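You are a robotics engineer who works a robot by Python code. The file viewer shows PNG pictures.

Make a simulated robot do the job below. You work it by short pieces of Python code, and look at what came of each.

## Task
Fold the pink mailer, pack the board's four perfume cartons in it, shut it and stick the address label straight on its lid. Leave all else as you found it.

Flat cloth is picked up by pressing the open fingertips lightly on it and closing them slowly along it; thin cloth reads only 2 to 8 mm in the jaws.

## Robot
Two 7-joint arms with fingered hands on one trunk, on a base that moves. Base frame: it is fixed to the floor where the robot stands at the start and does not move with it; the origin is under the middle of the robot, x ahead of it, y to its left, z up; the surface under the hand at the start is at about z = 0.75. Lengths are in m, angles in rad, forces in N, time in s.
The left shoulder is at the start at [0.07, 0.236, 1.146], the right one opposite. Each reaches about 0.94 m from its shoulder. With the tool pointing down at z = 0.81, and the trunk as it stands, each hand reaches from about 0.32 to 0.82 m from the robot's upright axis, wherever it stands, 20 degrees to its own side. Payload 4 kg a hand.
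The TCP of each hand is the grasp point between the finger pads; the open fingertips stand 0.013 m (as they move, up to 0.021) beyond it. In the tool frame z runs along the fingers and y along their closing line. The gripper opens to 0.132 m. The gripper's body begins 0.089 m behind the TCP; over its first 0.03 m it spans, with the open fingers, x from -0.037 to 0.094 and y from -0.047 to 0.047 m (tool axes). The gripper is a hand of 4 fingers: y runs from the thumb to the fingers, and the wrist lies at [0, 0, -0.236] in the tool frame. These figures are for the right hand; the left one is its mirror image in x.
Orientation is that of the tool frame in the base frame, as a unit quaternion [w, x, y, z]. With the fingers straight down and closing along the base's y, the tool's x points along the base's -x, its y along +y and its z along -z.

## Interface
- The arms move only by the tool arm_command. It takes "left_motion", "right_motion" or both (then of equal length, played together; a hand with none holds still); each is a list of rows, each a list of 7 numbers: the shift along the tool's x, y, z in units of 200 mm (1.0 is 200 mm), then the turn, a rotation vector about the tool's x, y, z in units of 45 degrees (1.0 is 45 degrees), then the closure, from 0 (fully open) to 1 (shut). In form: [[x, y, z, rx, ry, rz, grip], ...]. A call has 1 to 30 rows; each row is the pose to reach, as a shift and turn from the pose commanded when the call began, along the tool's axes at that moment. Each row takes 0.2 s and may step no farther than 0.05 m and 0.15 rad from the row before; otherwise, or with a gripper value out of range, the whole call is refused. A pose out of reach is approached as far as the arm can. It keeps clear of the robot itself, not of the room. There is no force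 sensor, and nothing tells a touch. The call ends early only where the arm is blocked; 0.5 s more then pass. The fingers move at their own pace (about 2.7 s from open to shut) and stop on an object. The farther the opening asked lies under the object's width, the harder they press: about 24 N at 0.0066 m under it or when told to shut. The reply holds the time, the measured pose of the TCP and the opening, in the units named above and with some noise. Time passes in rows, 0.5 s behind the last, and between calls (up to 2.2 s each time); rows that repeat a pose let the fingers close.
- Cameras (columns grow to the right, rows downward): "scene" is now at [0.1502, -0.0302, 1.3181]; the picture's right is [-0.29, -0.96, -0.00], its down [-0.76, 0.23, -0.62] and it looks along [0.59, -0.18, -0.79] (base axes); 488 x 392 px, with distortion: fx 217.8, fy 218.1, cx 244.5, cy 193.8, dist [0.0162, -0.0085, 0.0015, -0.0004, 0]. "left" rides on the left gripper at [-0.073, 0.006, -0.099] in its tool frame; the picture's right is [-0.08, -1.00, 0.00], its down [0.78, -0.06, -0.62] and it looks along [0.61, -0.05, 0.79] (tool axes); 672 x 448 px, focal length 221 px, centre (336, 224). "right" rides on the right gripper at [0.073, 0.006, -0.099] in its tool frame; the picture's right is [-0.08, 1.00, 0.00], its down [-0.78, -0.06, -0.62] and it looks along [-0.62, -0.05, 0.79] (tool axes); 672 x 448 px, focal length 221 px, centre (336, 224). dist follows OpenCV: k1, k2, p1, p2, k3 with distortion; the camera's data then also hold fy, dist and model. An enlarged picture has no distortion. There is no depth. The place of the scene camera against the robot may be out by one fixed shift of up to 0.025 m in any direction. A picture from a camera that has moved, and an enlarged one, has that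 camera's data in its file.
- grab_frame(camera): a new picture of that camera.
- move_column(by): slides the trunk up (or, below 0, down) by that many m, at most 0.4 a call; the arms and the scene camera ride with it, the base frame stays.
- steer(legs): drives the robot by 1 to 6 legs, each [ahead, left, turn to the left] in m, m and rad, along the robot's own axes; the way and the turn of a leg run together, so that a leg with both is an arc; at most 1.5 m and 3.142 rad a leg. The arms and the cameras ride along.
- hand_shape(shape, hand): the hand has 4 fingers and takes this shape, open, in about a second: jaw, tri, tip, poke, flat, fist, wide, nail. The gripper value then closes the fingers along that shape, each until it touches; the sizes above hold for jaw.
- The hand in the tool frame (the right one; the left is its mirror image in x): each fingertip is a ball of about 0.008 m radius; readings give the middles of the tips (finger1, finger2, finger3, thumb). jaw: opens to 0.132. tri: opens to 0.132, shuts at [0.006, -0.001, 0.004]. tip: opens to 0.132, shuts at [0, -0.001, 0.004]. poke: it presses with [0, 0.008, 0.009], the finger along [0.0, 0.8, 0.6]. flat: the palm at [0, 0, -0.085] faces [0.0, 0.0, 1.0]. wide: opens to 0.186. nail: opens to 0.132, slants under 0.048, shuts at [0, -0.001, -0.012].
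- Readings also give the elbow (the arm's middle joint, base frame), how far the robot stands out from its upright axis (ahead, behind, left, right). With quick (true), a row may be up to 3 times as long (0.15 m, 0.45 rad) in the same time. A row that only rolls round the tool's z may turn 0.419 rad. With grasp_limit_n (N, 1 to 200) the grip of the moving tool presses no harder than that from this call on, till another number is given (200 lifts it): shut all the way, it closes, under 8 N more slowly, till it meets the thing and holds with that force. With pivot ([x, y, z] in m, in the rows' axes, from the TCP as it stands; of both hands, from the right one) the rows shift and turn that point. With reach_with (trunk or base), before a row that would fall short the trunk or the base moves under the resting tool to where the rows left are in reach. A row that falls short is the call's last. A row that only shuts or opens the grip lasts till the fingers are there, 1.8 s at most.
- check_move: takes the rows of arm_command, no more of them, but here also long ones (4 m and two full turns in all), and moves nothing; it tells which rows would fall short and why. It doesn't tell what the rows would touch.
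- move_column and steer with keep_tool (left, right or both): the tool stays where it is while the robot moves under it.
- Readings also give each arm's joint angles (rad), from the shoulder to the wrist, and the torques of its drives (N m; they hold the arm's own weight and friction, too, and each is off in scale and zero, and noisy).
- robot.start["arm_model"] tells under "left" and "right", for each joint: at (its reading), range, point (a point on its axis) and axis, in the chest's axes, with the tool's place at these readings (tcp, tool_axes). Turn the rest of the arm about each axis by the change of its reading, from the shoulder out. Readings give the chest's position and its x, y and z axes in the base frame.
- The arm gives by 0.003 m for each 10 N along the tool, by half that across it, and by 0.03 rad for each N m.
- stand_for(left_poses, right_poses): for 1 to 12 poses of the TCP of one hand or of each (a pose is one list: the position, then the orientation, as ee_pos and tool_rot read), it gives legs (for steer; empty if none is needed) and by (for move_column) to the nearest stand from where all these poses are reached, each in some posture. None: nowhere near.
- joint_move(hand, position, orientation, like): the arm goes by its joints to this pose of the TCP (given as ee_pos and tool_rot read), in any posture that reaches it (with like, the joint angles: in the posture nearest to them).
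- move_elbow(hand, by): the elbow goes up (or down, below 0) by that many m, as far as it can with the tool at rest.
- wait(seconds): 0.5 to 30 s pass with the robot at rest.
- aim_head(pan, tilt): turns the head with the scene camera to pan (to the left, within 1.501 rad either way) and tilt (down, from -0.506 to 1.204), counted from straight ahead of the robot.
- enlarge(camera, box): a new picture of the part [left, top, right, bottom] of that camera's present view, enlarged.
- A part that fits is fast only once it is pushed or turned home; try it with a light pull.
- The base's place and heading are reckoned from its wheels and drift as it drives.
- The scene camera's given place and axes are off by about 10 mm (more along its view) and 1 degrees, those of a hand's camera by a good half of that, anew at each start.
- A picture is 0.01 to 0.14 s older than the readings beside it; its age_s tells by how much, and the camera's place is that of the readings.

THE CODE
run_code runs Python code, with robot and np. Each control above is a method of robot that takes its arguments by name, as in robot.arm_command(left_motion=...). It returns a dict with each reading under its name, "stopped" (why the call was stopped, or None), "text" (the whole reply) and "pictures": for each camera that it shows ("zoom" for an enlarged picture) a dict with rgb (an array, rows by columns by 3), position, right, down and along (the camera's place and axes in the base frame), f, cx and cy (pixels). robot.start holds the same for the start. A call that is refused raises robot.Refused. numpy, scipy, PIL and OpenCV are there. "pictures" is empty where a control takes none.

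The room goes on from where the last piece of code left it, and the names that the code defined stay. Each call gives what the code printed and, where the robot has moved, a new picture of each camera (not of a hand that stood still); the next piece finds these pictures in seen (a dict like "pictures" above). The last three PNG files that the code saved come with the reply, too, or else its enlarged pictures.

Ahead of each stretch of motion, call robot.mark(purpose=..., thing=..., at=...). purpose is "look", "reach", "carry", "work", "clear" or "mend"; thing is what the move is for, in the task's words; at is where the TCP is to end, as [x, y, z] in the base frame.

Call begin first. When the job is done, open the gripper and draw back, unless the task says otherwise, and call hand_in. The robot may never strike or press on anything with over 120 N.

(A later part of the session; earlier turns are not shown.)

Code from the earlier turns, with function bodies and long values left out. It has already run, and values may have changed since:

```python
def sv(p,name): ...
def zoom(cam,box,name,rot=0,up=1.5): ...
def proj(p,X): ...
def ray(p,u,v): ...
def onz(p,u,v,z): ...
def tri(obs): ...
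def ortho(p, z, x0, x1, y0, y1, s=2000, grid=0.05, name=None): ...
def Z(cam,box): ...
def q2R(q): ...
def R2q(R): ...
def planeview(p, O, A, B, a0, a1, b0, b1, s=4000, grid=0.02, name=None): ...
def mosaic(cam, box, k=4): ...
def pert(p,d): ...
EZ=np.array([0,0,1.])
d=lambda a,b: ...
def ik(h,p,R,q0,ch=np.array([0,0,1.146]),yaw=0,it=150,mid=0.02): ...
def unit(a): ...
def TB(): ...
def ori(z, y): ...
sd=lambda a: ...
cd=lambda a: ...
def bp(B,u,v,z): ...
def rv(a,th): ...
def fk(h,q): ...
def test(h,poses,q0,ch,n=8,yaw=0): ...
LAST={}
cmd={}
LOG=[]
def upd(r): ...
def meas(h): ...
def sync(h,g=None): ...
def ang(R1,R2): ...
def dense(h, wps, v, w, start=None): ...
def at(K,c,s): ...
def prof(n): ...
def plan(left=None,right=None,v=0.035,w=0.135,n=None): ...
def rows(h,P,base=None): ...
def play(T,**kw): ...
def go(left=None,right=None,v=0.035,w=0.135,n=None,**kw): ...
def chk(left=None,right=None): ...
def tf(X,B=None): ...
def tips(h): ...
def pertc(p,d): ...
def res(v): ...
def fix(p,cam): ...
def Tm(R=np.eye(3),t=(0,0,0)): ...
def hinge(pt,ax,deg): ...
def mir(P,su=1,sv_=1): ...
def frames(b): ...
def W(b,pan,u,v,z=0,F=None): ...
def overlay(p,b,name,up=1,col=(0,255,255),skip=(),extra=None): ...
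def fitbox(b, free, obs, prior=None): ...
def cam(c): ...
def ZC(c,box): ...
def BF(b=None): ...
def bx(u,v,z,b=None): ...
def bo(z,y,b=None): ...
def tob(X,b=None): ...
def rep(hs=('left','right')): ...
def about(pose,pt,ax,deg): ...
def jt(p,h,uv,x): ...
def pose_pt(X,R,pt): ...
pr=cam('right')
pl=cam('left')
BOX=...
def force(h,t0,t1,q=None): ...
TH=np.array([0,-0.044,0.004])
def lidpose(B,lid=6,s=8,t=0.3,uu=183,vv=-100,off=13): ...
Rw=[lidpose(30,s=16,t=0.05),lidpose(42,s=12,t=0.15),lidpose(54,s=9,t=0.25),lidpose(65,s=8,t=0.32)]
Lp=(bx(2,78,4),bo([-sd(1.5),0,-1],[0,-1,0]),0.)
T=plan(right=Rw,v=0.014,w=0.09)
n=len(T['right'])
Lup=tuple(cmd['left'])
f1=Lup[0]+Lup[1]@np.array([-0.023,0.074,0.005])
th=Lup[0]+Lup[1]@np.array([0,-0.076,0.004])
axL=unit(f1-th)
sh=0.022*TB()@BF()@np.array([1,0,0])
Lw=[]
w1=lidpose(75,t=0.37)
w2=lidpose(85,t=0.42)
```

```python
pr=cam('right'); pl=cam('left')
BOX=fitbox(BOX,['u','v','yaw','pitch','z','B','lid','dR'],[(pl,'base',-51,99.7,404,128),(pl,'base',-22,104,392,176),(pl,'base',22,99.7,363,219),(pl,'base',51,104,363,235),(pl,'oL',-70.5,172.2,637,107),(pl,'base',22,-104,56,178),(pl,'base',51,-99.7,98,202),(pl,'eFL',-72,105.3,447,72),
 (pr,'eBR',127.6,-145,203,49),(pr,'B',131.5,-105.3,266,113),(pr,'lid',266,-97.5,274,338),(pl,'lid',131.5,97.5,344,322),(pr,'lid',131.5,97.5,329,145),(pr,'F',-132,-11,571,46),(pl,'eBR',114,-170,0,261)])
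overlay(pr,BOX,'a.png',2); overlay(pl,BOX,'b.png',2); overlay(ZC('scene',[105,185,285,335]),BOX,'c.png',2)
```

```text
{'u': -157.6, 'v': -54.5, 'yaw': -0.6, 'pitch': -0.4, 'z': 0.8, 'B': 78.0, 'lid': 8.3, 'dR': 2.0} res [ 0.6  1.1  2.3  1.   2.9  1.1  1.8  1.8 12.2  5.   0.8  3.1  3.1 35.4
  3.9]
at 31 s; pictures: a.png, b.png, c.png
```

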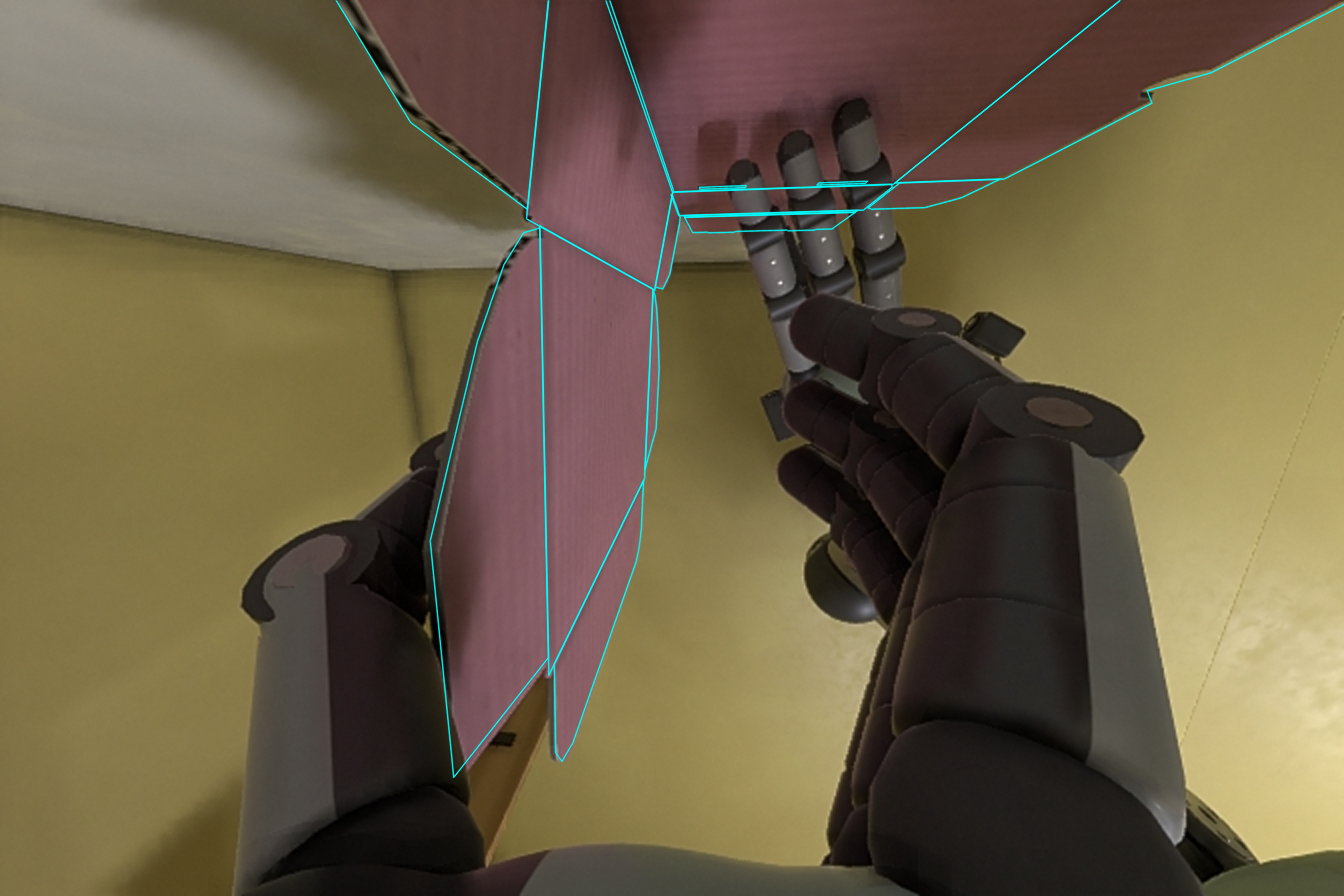

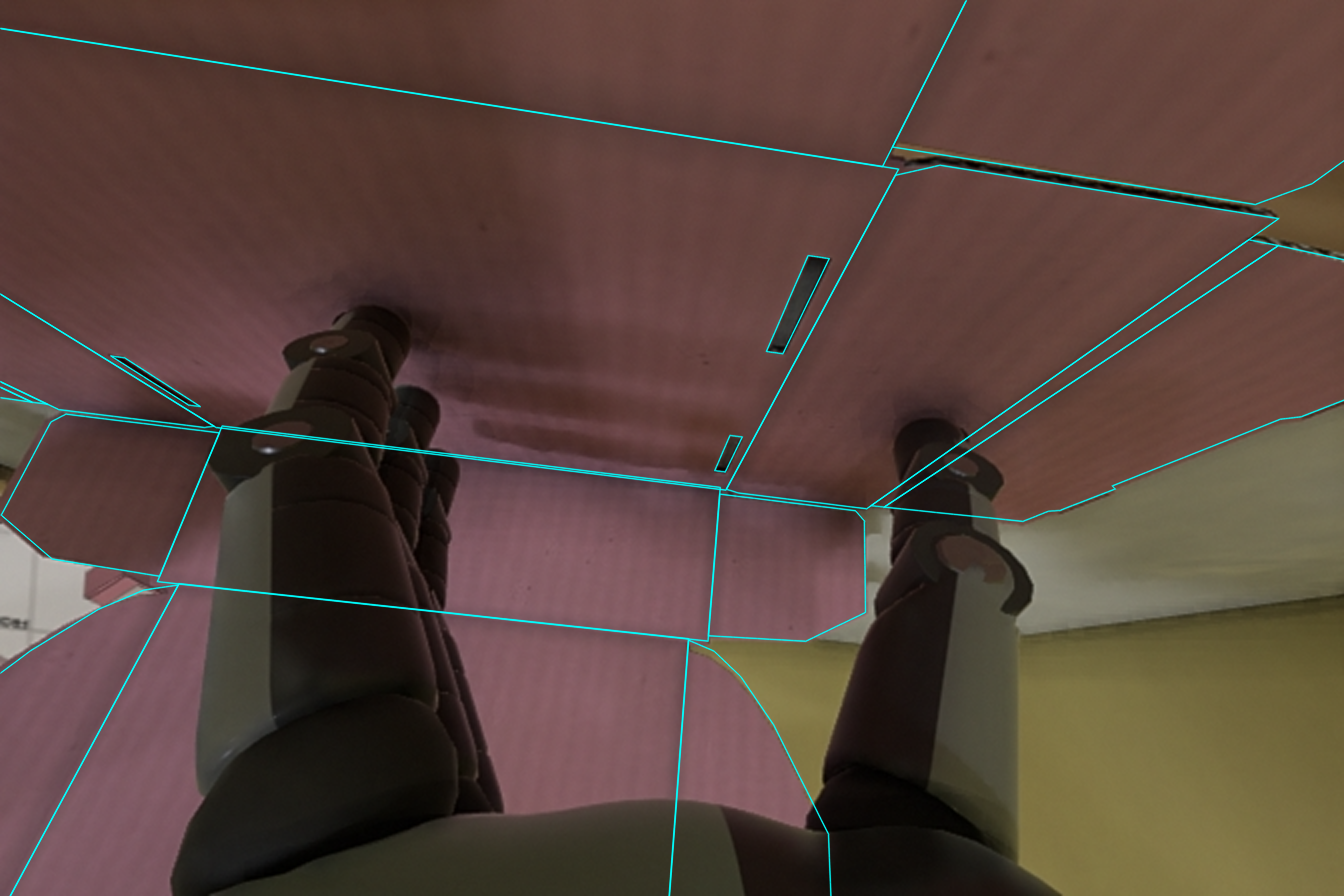

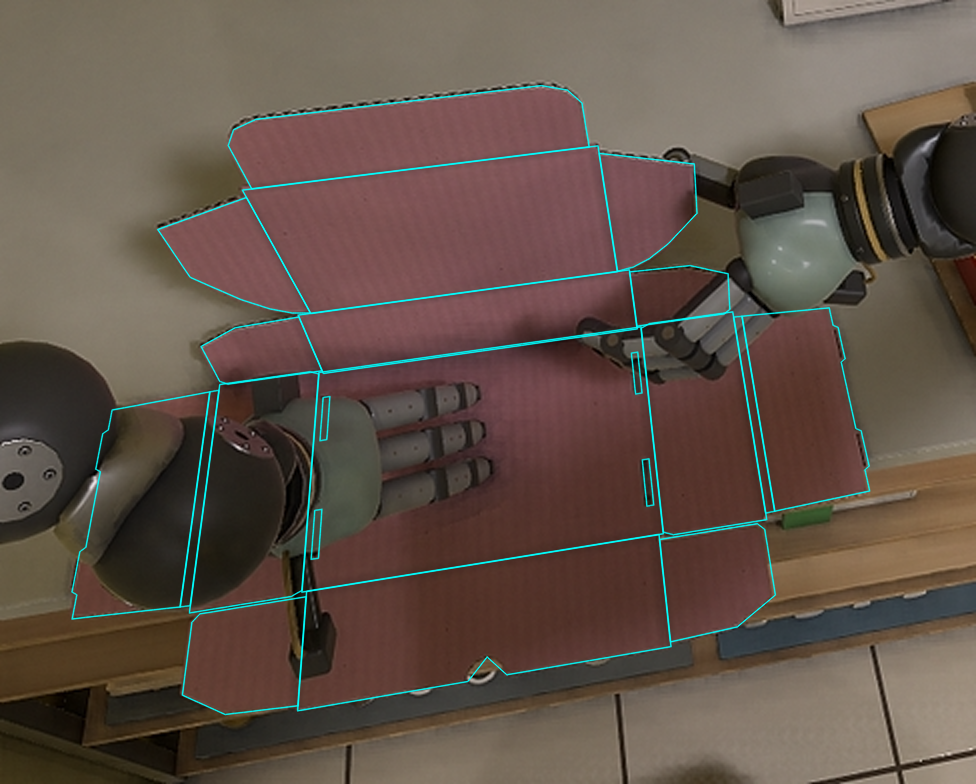

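```python
BOX.update(pitch=0,z=-0.3)
Lc=tuple(cmd['left']); Pm,Rm=meas('left')
f1=Lc[0]+Lc[1]@np.array([-0.023,0.074,0.005]); th=Lc[0]+Lc[1]@np.array([0,-0.076,0.004]); axL=unit(f1-th)
Lw=[about(Lc,f1,axL,9)]
Rw=[lidpose(88,8.5,t=0.44,off=12),lidpose(98,9,t=0.48,off=12),lidpose(109,9,t=0.52,off=12)]
Rb=[lidpose(98,5,t=0.5,off=14),lidpose(86,0,t=0.5,off=16)]
for x in Rw+Rb: print(np.round(tob(x[0])),'cam',np.round(tob(x[0]+x[1]@np.array([.085,.006,-.105]))),'f1',np.round(tob(x[0]+x[1]@np.array([.023,.041,.005]))))
robot.mark(purpose='work',thing='pink mailer (crease the back wall)',at=[float(x) for x in Rw[-1][0]])
r=go(left=Lw,right=Rw,v=0.012,w=0.09); rep()
pr=cam('right'); pl=cam('left'); b=dict(BOX,B=109,lid=9)
overlay(pr,b,'a.png',2); overlay(pl,b,'b.png',2)
```

```text
[ 33. -99. 108.] cam [  18. -227.   70.] f1 [ -4. -99.  79.]
[ 14. -99. 100.] cam [   5. -229.   64.] f1 [ -17. -100.   64.]
[ -4. -99.  87.] cam [  -8. -230.   55.] f1 [ -28. -101.   46.]
[ 19. -99. 103.] cam [   7. -229.   71.] f1 [ -15. -100.   70.]
[ 48. -99. 114.] cam [  27. -229.   86.] f1 [   6. -100.   92.]
left t=32.6 tcp(box) [ 2.  79.1 17.3] err [-1.4 -0.8  6.9] rot [0.6  0.15 0.18] w 0.1321 elb [0.302 0.448 1.171] q [ 1.02  0.73 -2.    1.95 -0.21 -1.    0.47]
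   tool [[-23.5, 74.4, 4.3], [0.4, 73.6, 5.5], [22.8, 74.2, 5.2], [-0.1, -75.6, 4.1]]
   box [[-13.2, 3.2, 6.6], [7.4, 5.5, 18.5], [26.0, 6.4, 31.0], [2.0, 154.2, 8.1]] tq [10.45, 4.61, 4.5, 0.24, -0.3, 0.41, 0.38]
right t=32.6 tcp(box) [ -5.6 -98.   87.5] err [-1.3  0.7  0.1] rot [-0.02  0.15  0.02] w 0.0658 elb [ 0.208 -0.503  1.15 ] q [ 0.68  0.96 -1.78  1.84  0.31  0.12 -1.39]
   tool [[23.4, 41.3, 5.1], [0.3, 41.2, 4.8], [-23.3, 40.8, 5.4], [0.2, -42.8, 4.3]]
   box [[-29.4, -99.9, 46.2], [-39.0, -89.5, 64.4], [-48.2, -78.0, 82.9], [32.3, -99.0, 107.9]] tq [8.99, 5.74, 3.88, 4.91, 0.9, 0.74, -0.07]
at 33 s; pictures: scene, right, left, a.png, b.png
```

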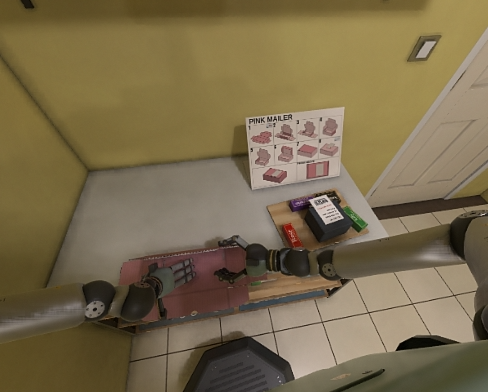

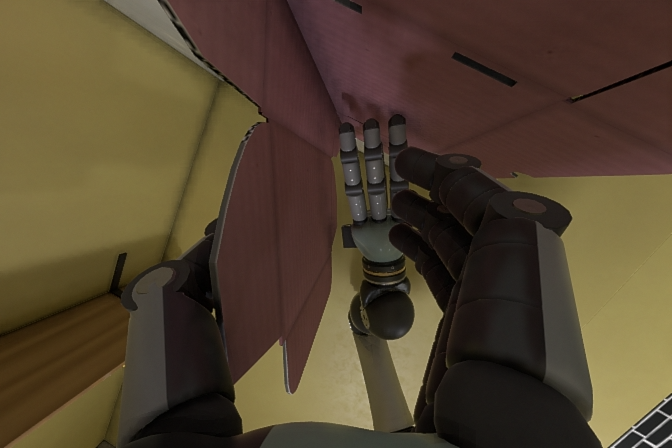

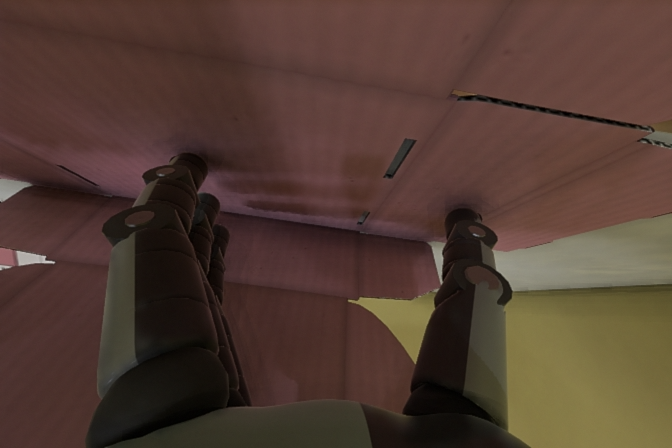

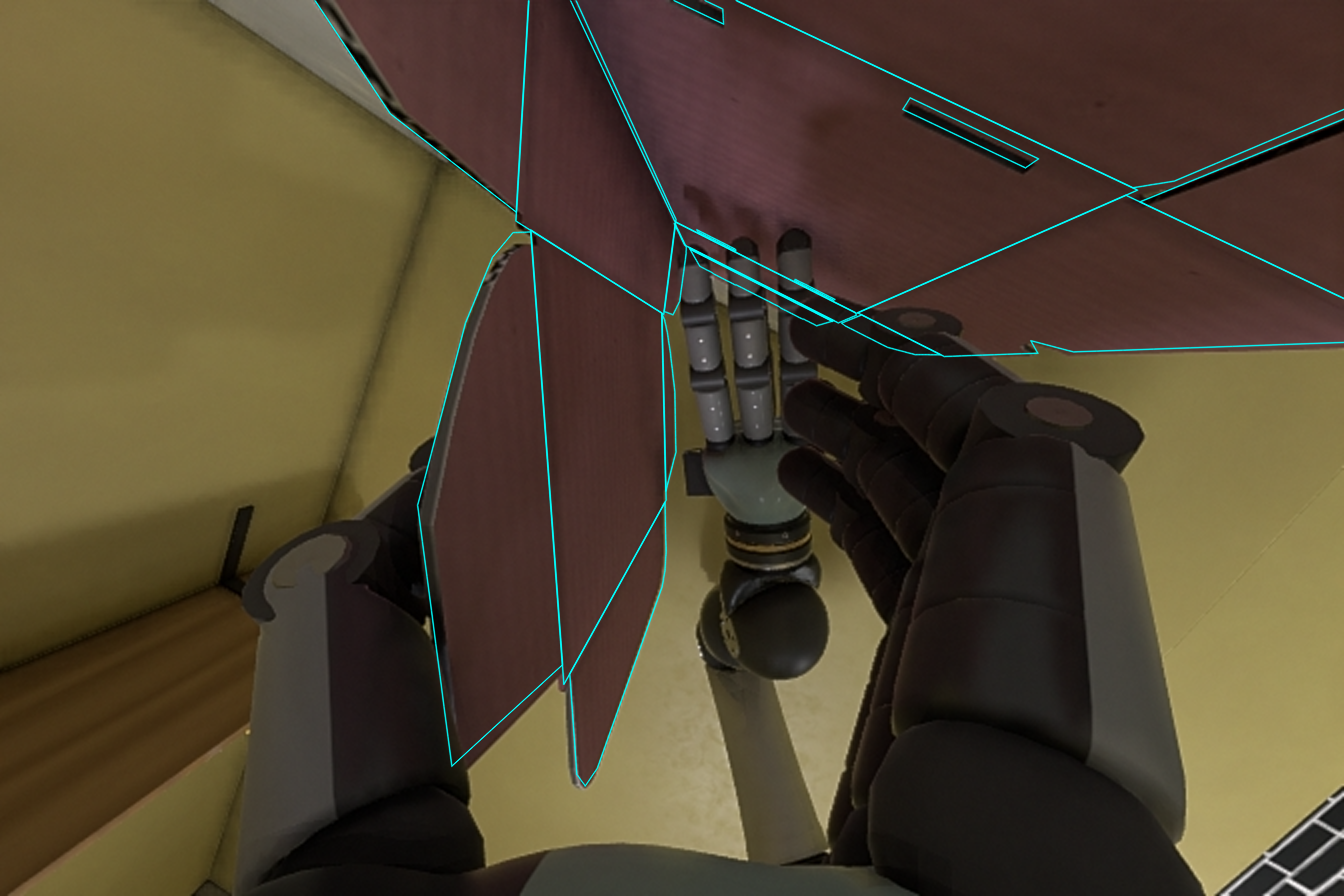

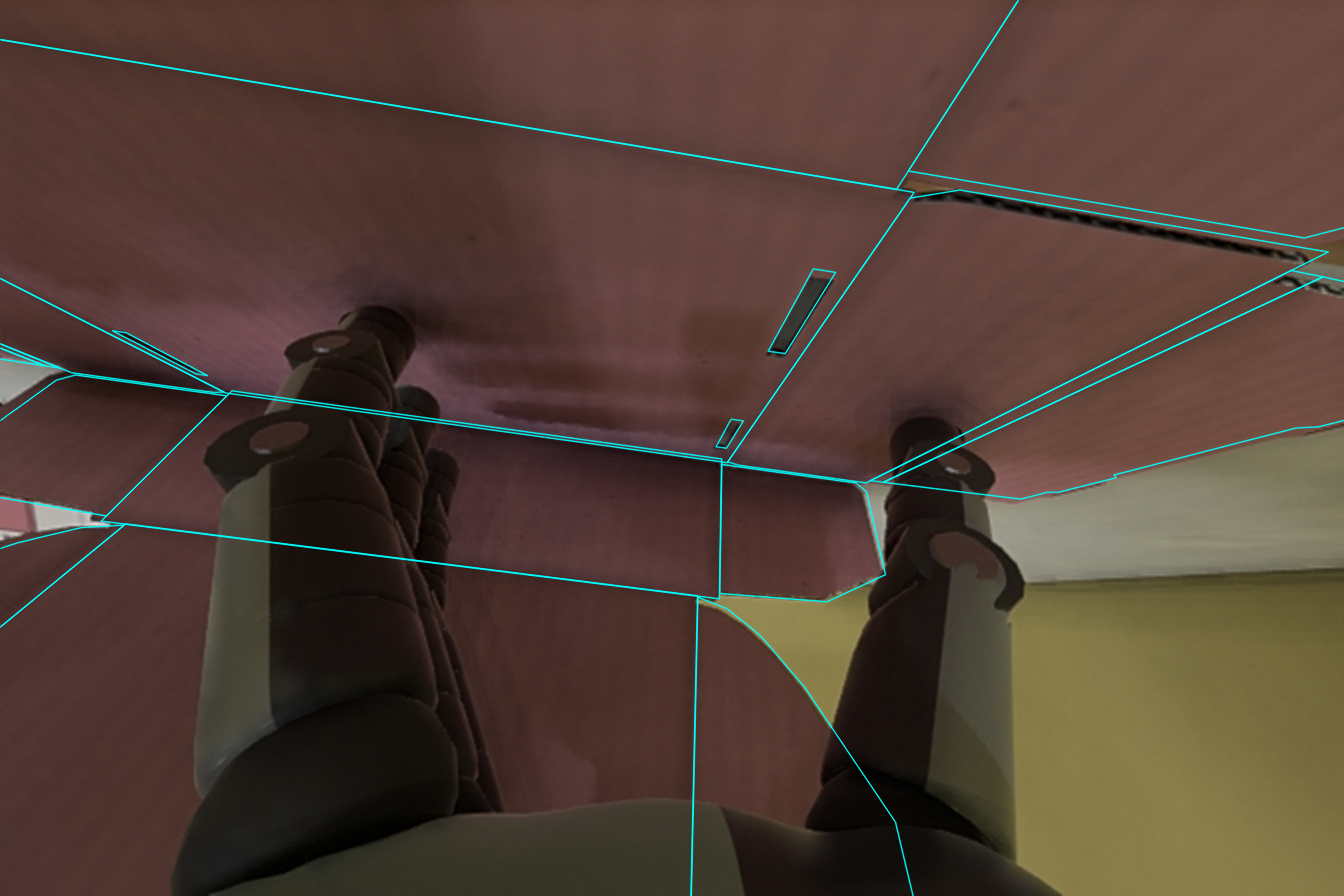

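```python
Rb=[lidpose(98,4,t=0.5,off=13),lidpose(84,0,t=0.5,off=15,vv=-108)]
robot.mark(purpose='clear',thing='pink mailer (back wall)',at=[float(x) for x in Rb[-1][0]])
r=go(right=Rb,v=0.02,w=0.12); rep(['right'])
pr=cam('right'); pl=cam('left'); BOX.update(B=90,lid=0,dR=0)
overlay(pr,BOX,'a.png',2); overlay(pl,BOX,'b.png',2)
```

```text
right t=35.0 tcp(box) [  49.5 -104.6  115.5] err [-1.5  2.   0.8] rot [ 0.02  0.26 -0.45] w 0.0658 elb [ 0.247 -0.5    1.182] q [ 0.9   0.95 -1.66  1.73 -0.18  0.32 -0.71]
   tool [[23.4, 41.3, 5.1], [0.3, 41.2, 4.8], [-23.3, 40.8, 5.4], [0.6, -42.4, 3.0]]
   box [[6.7, -105.7, 94.6], [9.1, -95.6, 115.2], [11.9, -84.5, 135.8], [91.8, -107.3, 111.4]] tq [13.55, 5.06, 6.93, 4.14, 1.2, 0.68, -0.04]
at 35 s; pictures: scene, right, a.png, b.png
```

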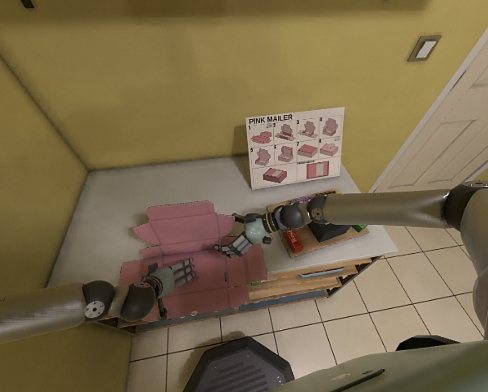

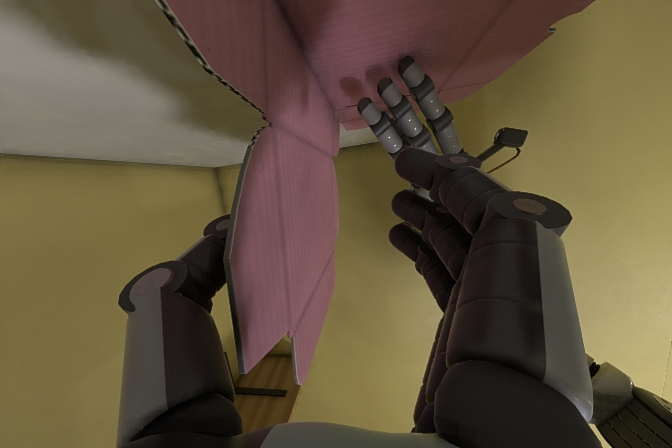

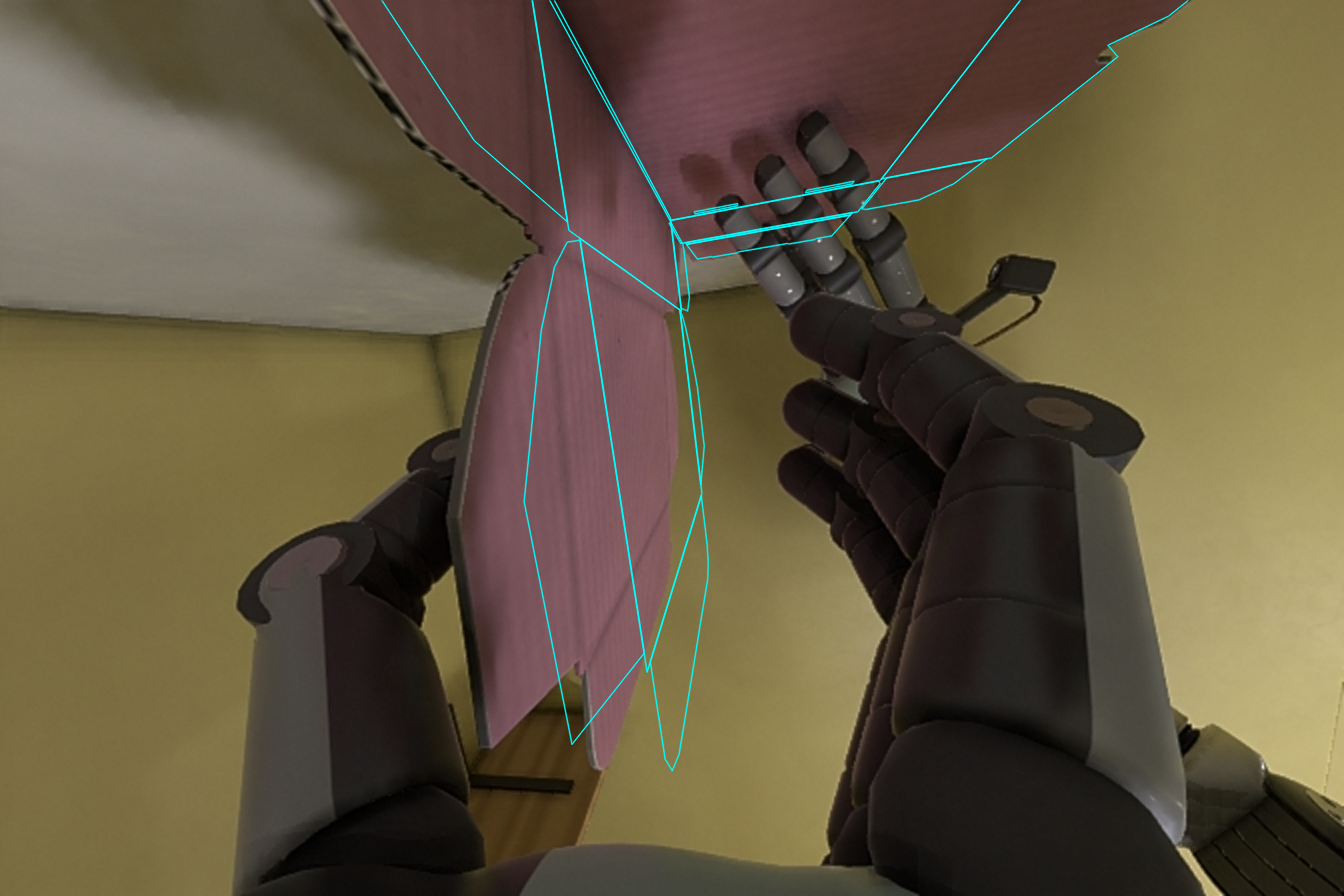

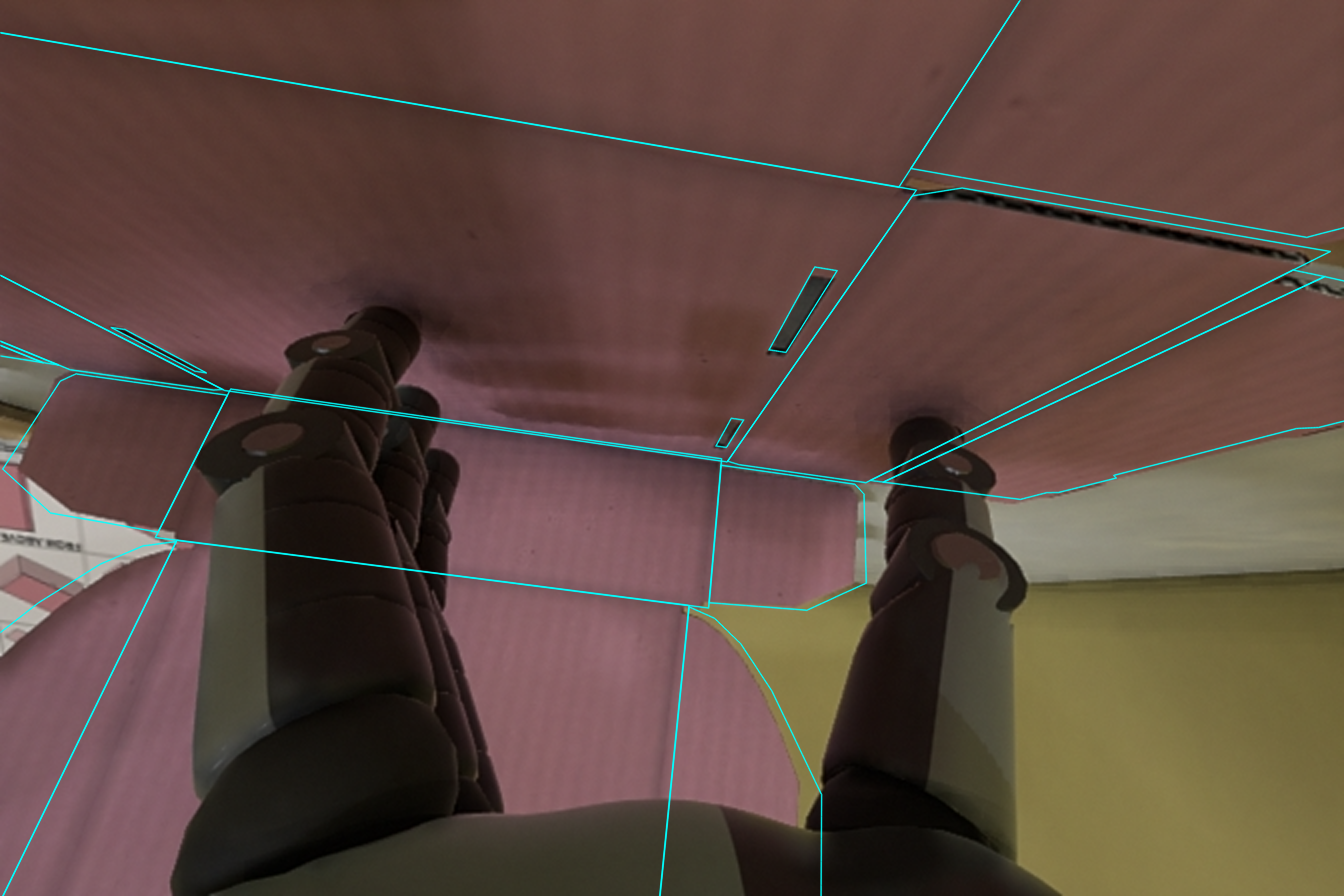

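```python
pr=cam('right'); pl=cam('left')
BOX=fitbox(BOX,['u','v','yaw','B','lid','dR','tuck'],[(pl,'base',-51,99.7,406,139),(pl,'base',-22,104,391,178),(pl,'base',22,99.7,364,212),(pl,'base',51,104,363,224),(pl,'oL',-70.5,172.2,656,131),(pl,'base',22,-104,57,165),(pl,'base',51,-99.7,101,186),
 (pr,'eBR',127.6,-145,207,69),(pr,'B',131.5,-105.3,268,122),(pr,'lid',266,-97.5,290,336),(pl,'lid',131.5,97.5,341,303),(pr,'lid',131.5,97.5,333,156),(pl,'eBR',114,-170,10,237),(pr,'dR',240,-151.5,245,373),(pr,'dR',189,-151.5,231,257),(pr,'tuck',317,-86,300,384)])
def topan(X,pan,b=None): return (np.linalg.inv(frames(b or BOX)[pan])@np.r_[tf(X)*1000,1])[:3]
print(topan(tips('right')[3],'lid'))
zoom('right',[150,180,290,320],'a.png',0,1.5)
zoom('scene',[200,190,270,250],'b.png',0,2)
for l in LOG[-6:]: print(l['right_joint torques'],l['right_fingertips'][3])
```

```text
{'u': -156.4, 'v': -54.9, 'yaw': -1.0, 'B': 82.2, 'lid': 2.0, 'dR': 3.0, 'tuck': 0.5} res [2.9 0.5 2.5 1.6 2.2 2.3 1.4 6.6 5.7 0.9 1.7 1.2 1.4 2.3 5.  0.8]
[ 183.18597628 -106.27114414   -9.45048834]
[18.74, 3.58, 6.28, 3.3, 0.72, 0.73, -0.01] [0.0007, -0.0434, 0.0044]
[21.58, 2.73, 7.45, 3.7, 1.16, 1.4, -0.01] [0.0002, -0.0446, 0.0033]
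[15.14, 4.73, 7.18, 4.1, 1.17, 1.16, -0.05] [-0.0003, -0.0416, 0.0039]
[12.82, 3.74, 6.3, 4.93, 0.89, 0.86, 0.01] [-0.0003, -0.0416, 0.0039]
[8.99, 5.74, 3.88, 4.91, 0.9, 0.74, -0.07] [0.0002, -0.0428, 0.0043]
[13.55, 5.06, 6.93, 4.14, 1.2, 0.68, -0.04] [0.0006, -0.0424, 0.003]
at 35 s; pictures: a.png, b.png
```

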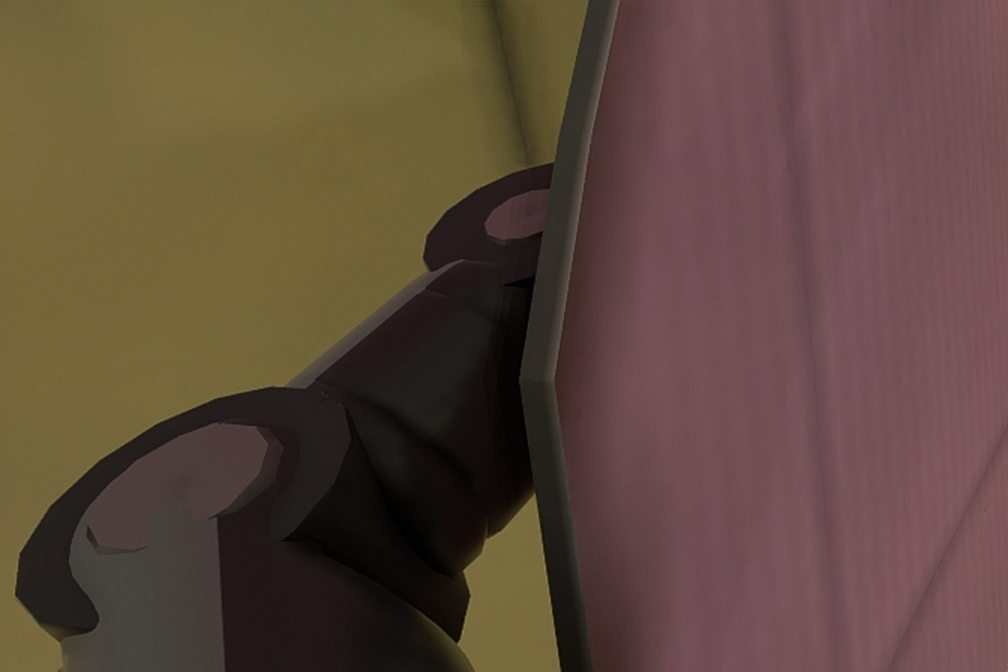

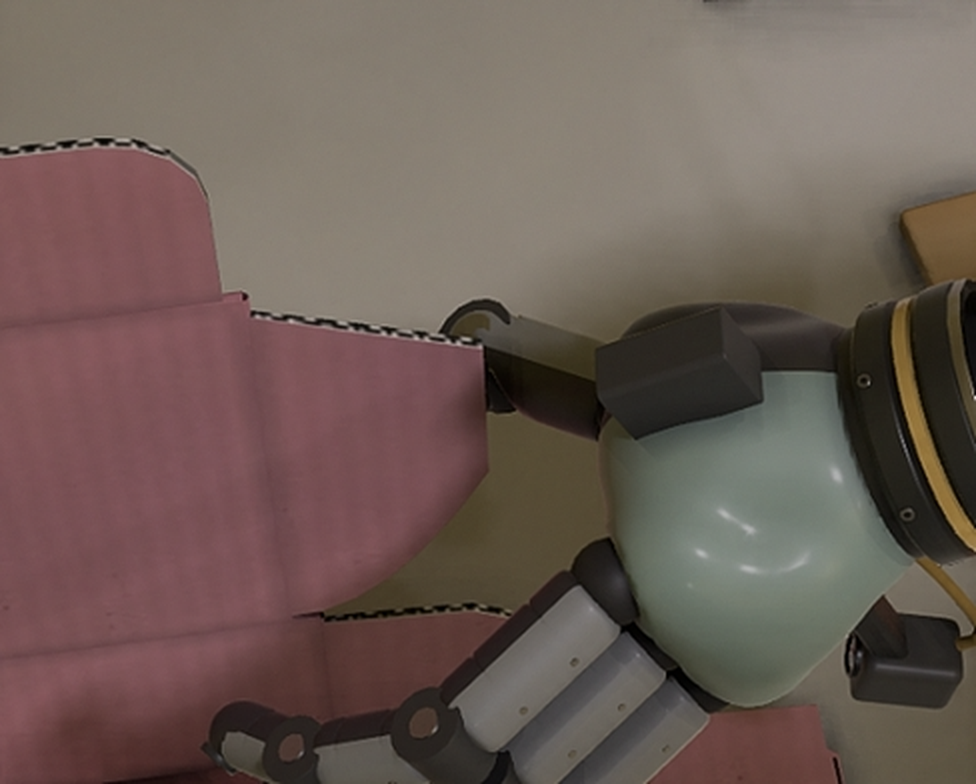

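```python
w_=lidpose(70,0,t=0.45,off=14,vv=-104)
robot.mark(purpose='clear',thing='pink mailer (back wall)',at=[float(x) for x in w_[0]])
r=go(right=[w_],v=0.02,w=0.12); rep(['right'])
pr=cam('right'); pl=cam('left'); BOX.update(B=76,lid=1,dR=2)
overlay(pr,BOX,'a.png',2); overlay(pl,BOX,'b.png',2)
```

```text
right t=36.3 tcp(box) [  79.4 -101.6  115. ] err [ 0.8  0.9 -1. ] rot [ 0.26 -0.12  0.07] w 0.066 elb [ 0.27  -0.478  1.178] q [ 0.93  0.86 -1.61  1.55 -0.29  0.51 -0.51]
   tool [[23.4, 41.3, 5.1], [0.3, 41.2, 4.8], [-23.3, 40.8, 5.4], [-0.7, -41.7, 4.0]]
   box [[32.8, -101.9, 104.7], [40.1, -92.7, 124.6], [47.7, -82.6, 144.5], [119.2, -102.4, 101.9]] tq [16.0, 4.94, 7.3, 3.76, 1.2, 0.7, -0.06]
at 36 s; pictures: scene, right, a.png, b.png
```

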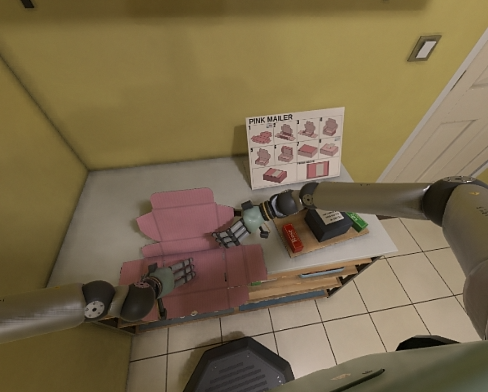

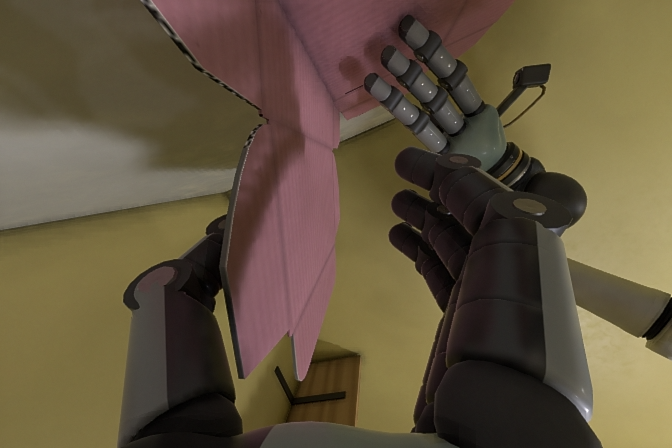

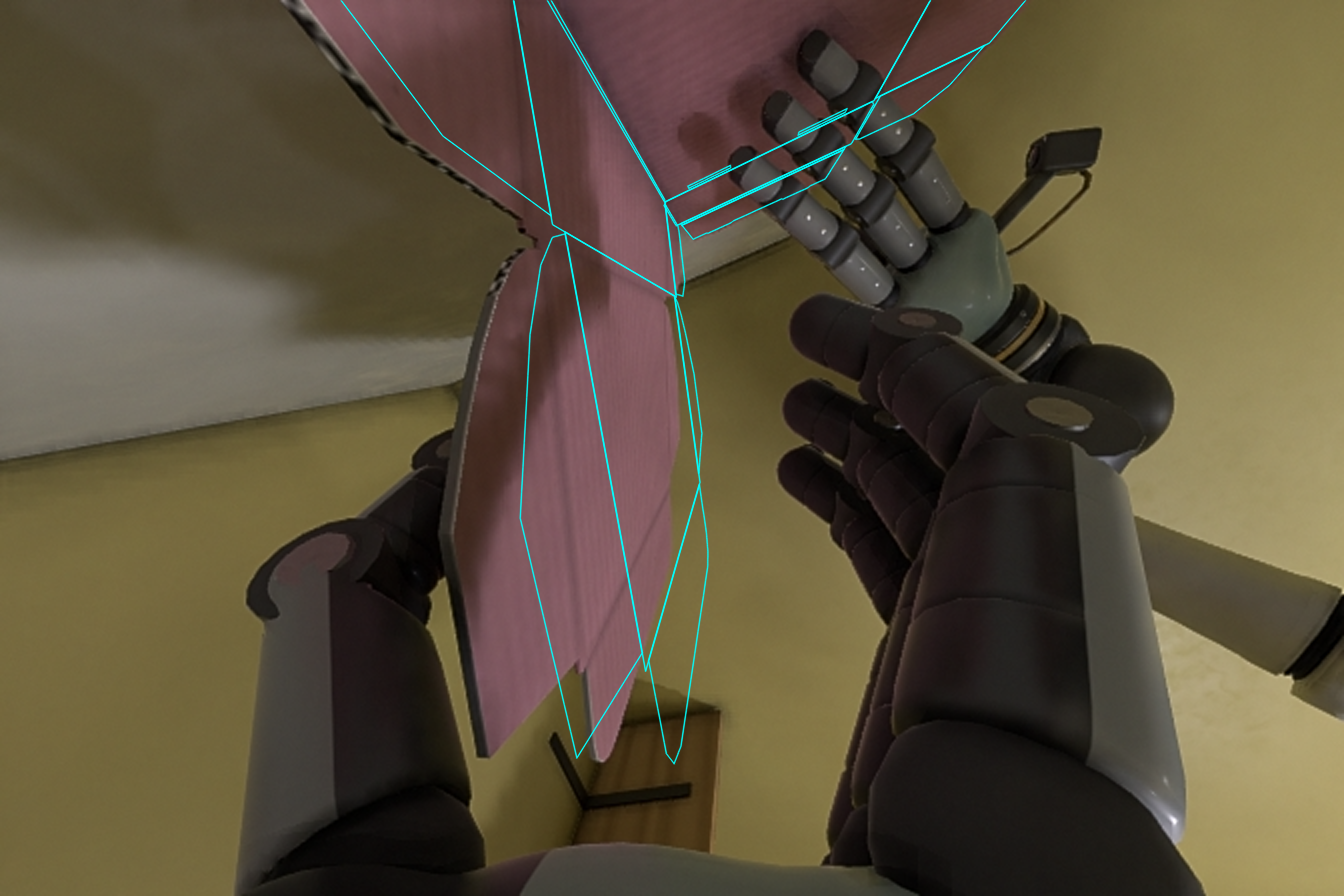

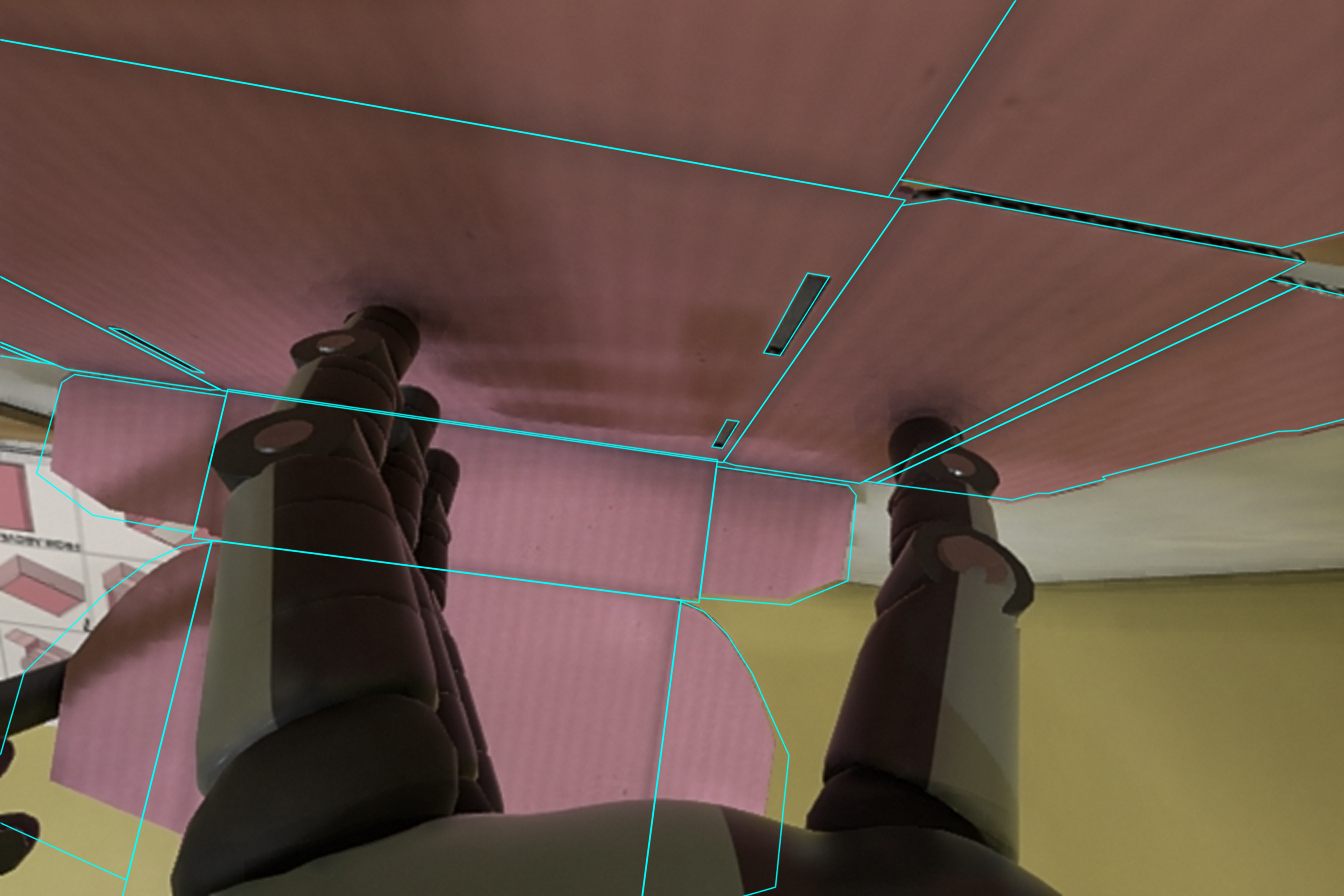

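```python
pr=cam('right'); pl=cam('left')
BOX=fitbox(BOX,['B','lid','dR'],[(pr,'B',131.5,-105.3,262,118),(pr,'lid',266,-97.5,290,335),(pl,'lid',131.5,97.5,338,300),(pr,'lid',131.5,97.5,334,150),(pl,'eBR',114,-170,26,237),(pr,'dR',240,-151.5,243,378),(pr,'dR',189,-151.5,228,268),(pr,'tuck',317,-86,299,380),(pl,'dR',240,-151.5,25,390)])
print(topan(tips('right')[3],'lid'))
ws=[lidpose(57,0,t=0.35,off=14,vv=-102),lidpose(44,0,s=12,t=0.22,off=14,vv=-100)]
robot.mark(purpose='clear',thing='pink mailer (back wall)',at=[float(x) for x in ws[-1][0]])
r=go(right=ws,v=0.02,w=0.12); rep(['right'])
pr=cam('right'); pl=cam('left'); BOX.update(B=50,lid=1,dR=2)
overlay(pr,BOX,'a.png',2); overlay(pl,BOX,'b.png',2)
```

```text
{'B': 70.0, 'lid': -0.1, 'dR': 3.1} res [4.6 1.6 2.9 2.7 0.9 2.9 8.  1.5 0.3]
[ 182.94994921 -102.41536157  -12.67239926]
right t=38.1 tcp(box) [128.7 -95.   99.3] err [-0.2  0.1 -0.1] rot [-0.14 -0.09  0.19] w 0.0654 elb [ 0.284 -0.437  1.137] q [ 0.84  0.7  -1.47  1.2  -0.34  0.76 -0.15]
   tool [[23.4, 41.3, 5.1], [0.3, 41.2, 4.8], [-23.3, 40.8, 5.4], [0.2, -42.3, 3.2]]
   box [[82.7, -87.2, 109.7], [99.0, -82.3, 125.3], [115.8, -76.6, 140.9], [158.7, -100.3, 69.8]] tq [17.43, 4.96, 7.02, 3.21, 1.04, 0.64, -0.05]
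at 38 s; pictures: scene, right, a.png, b.png
```

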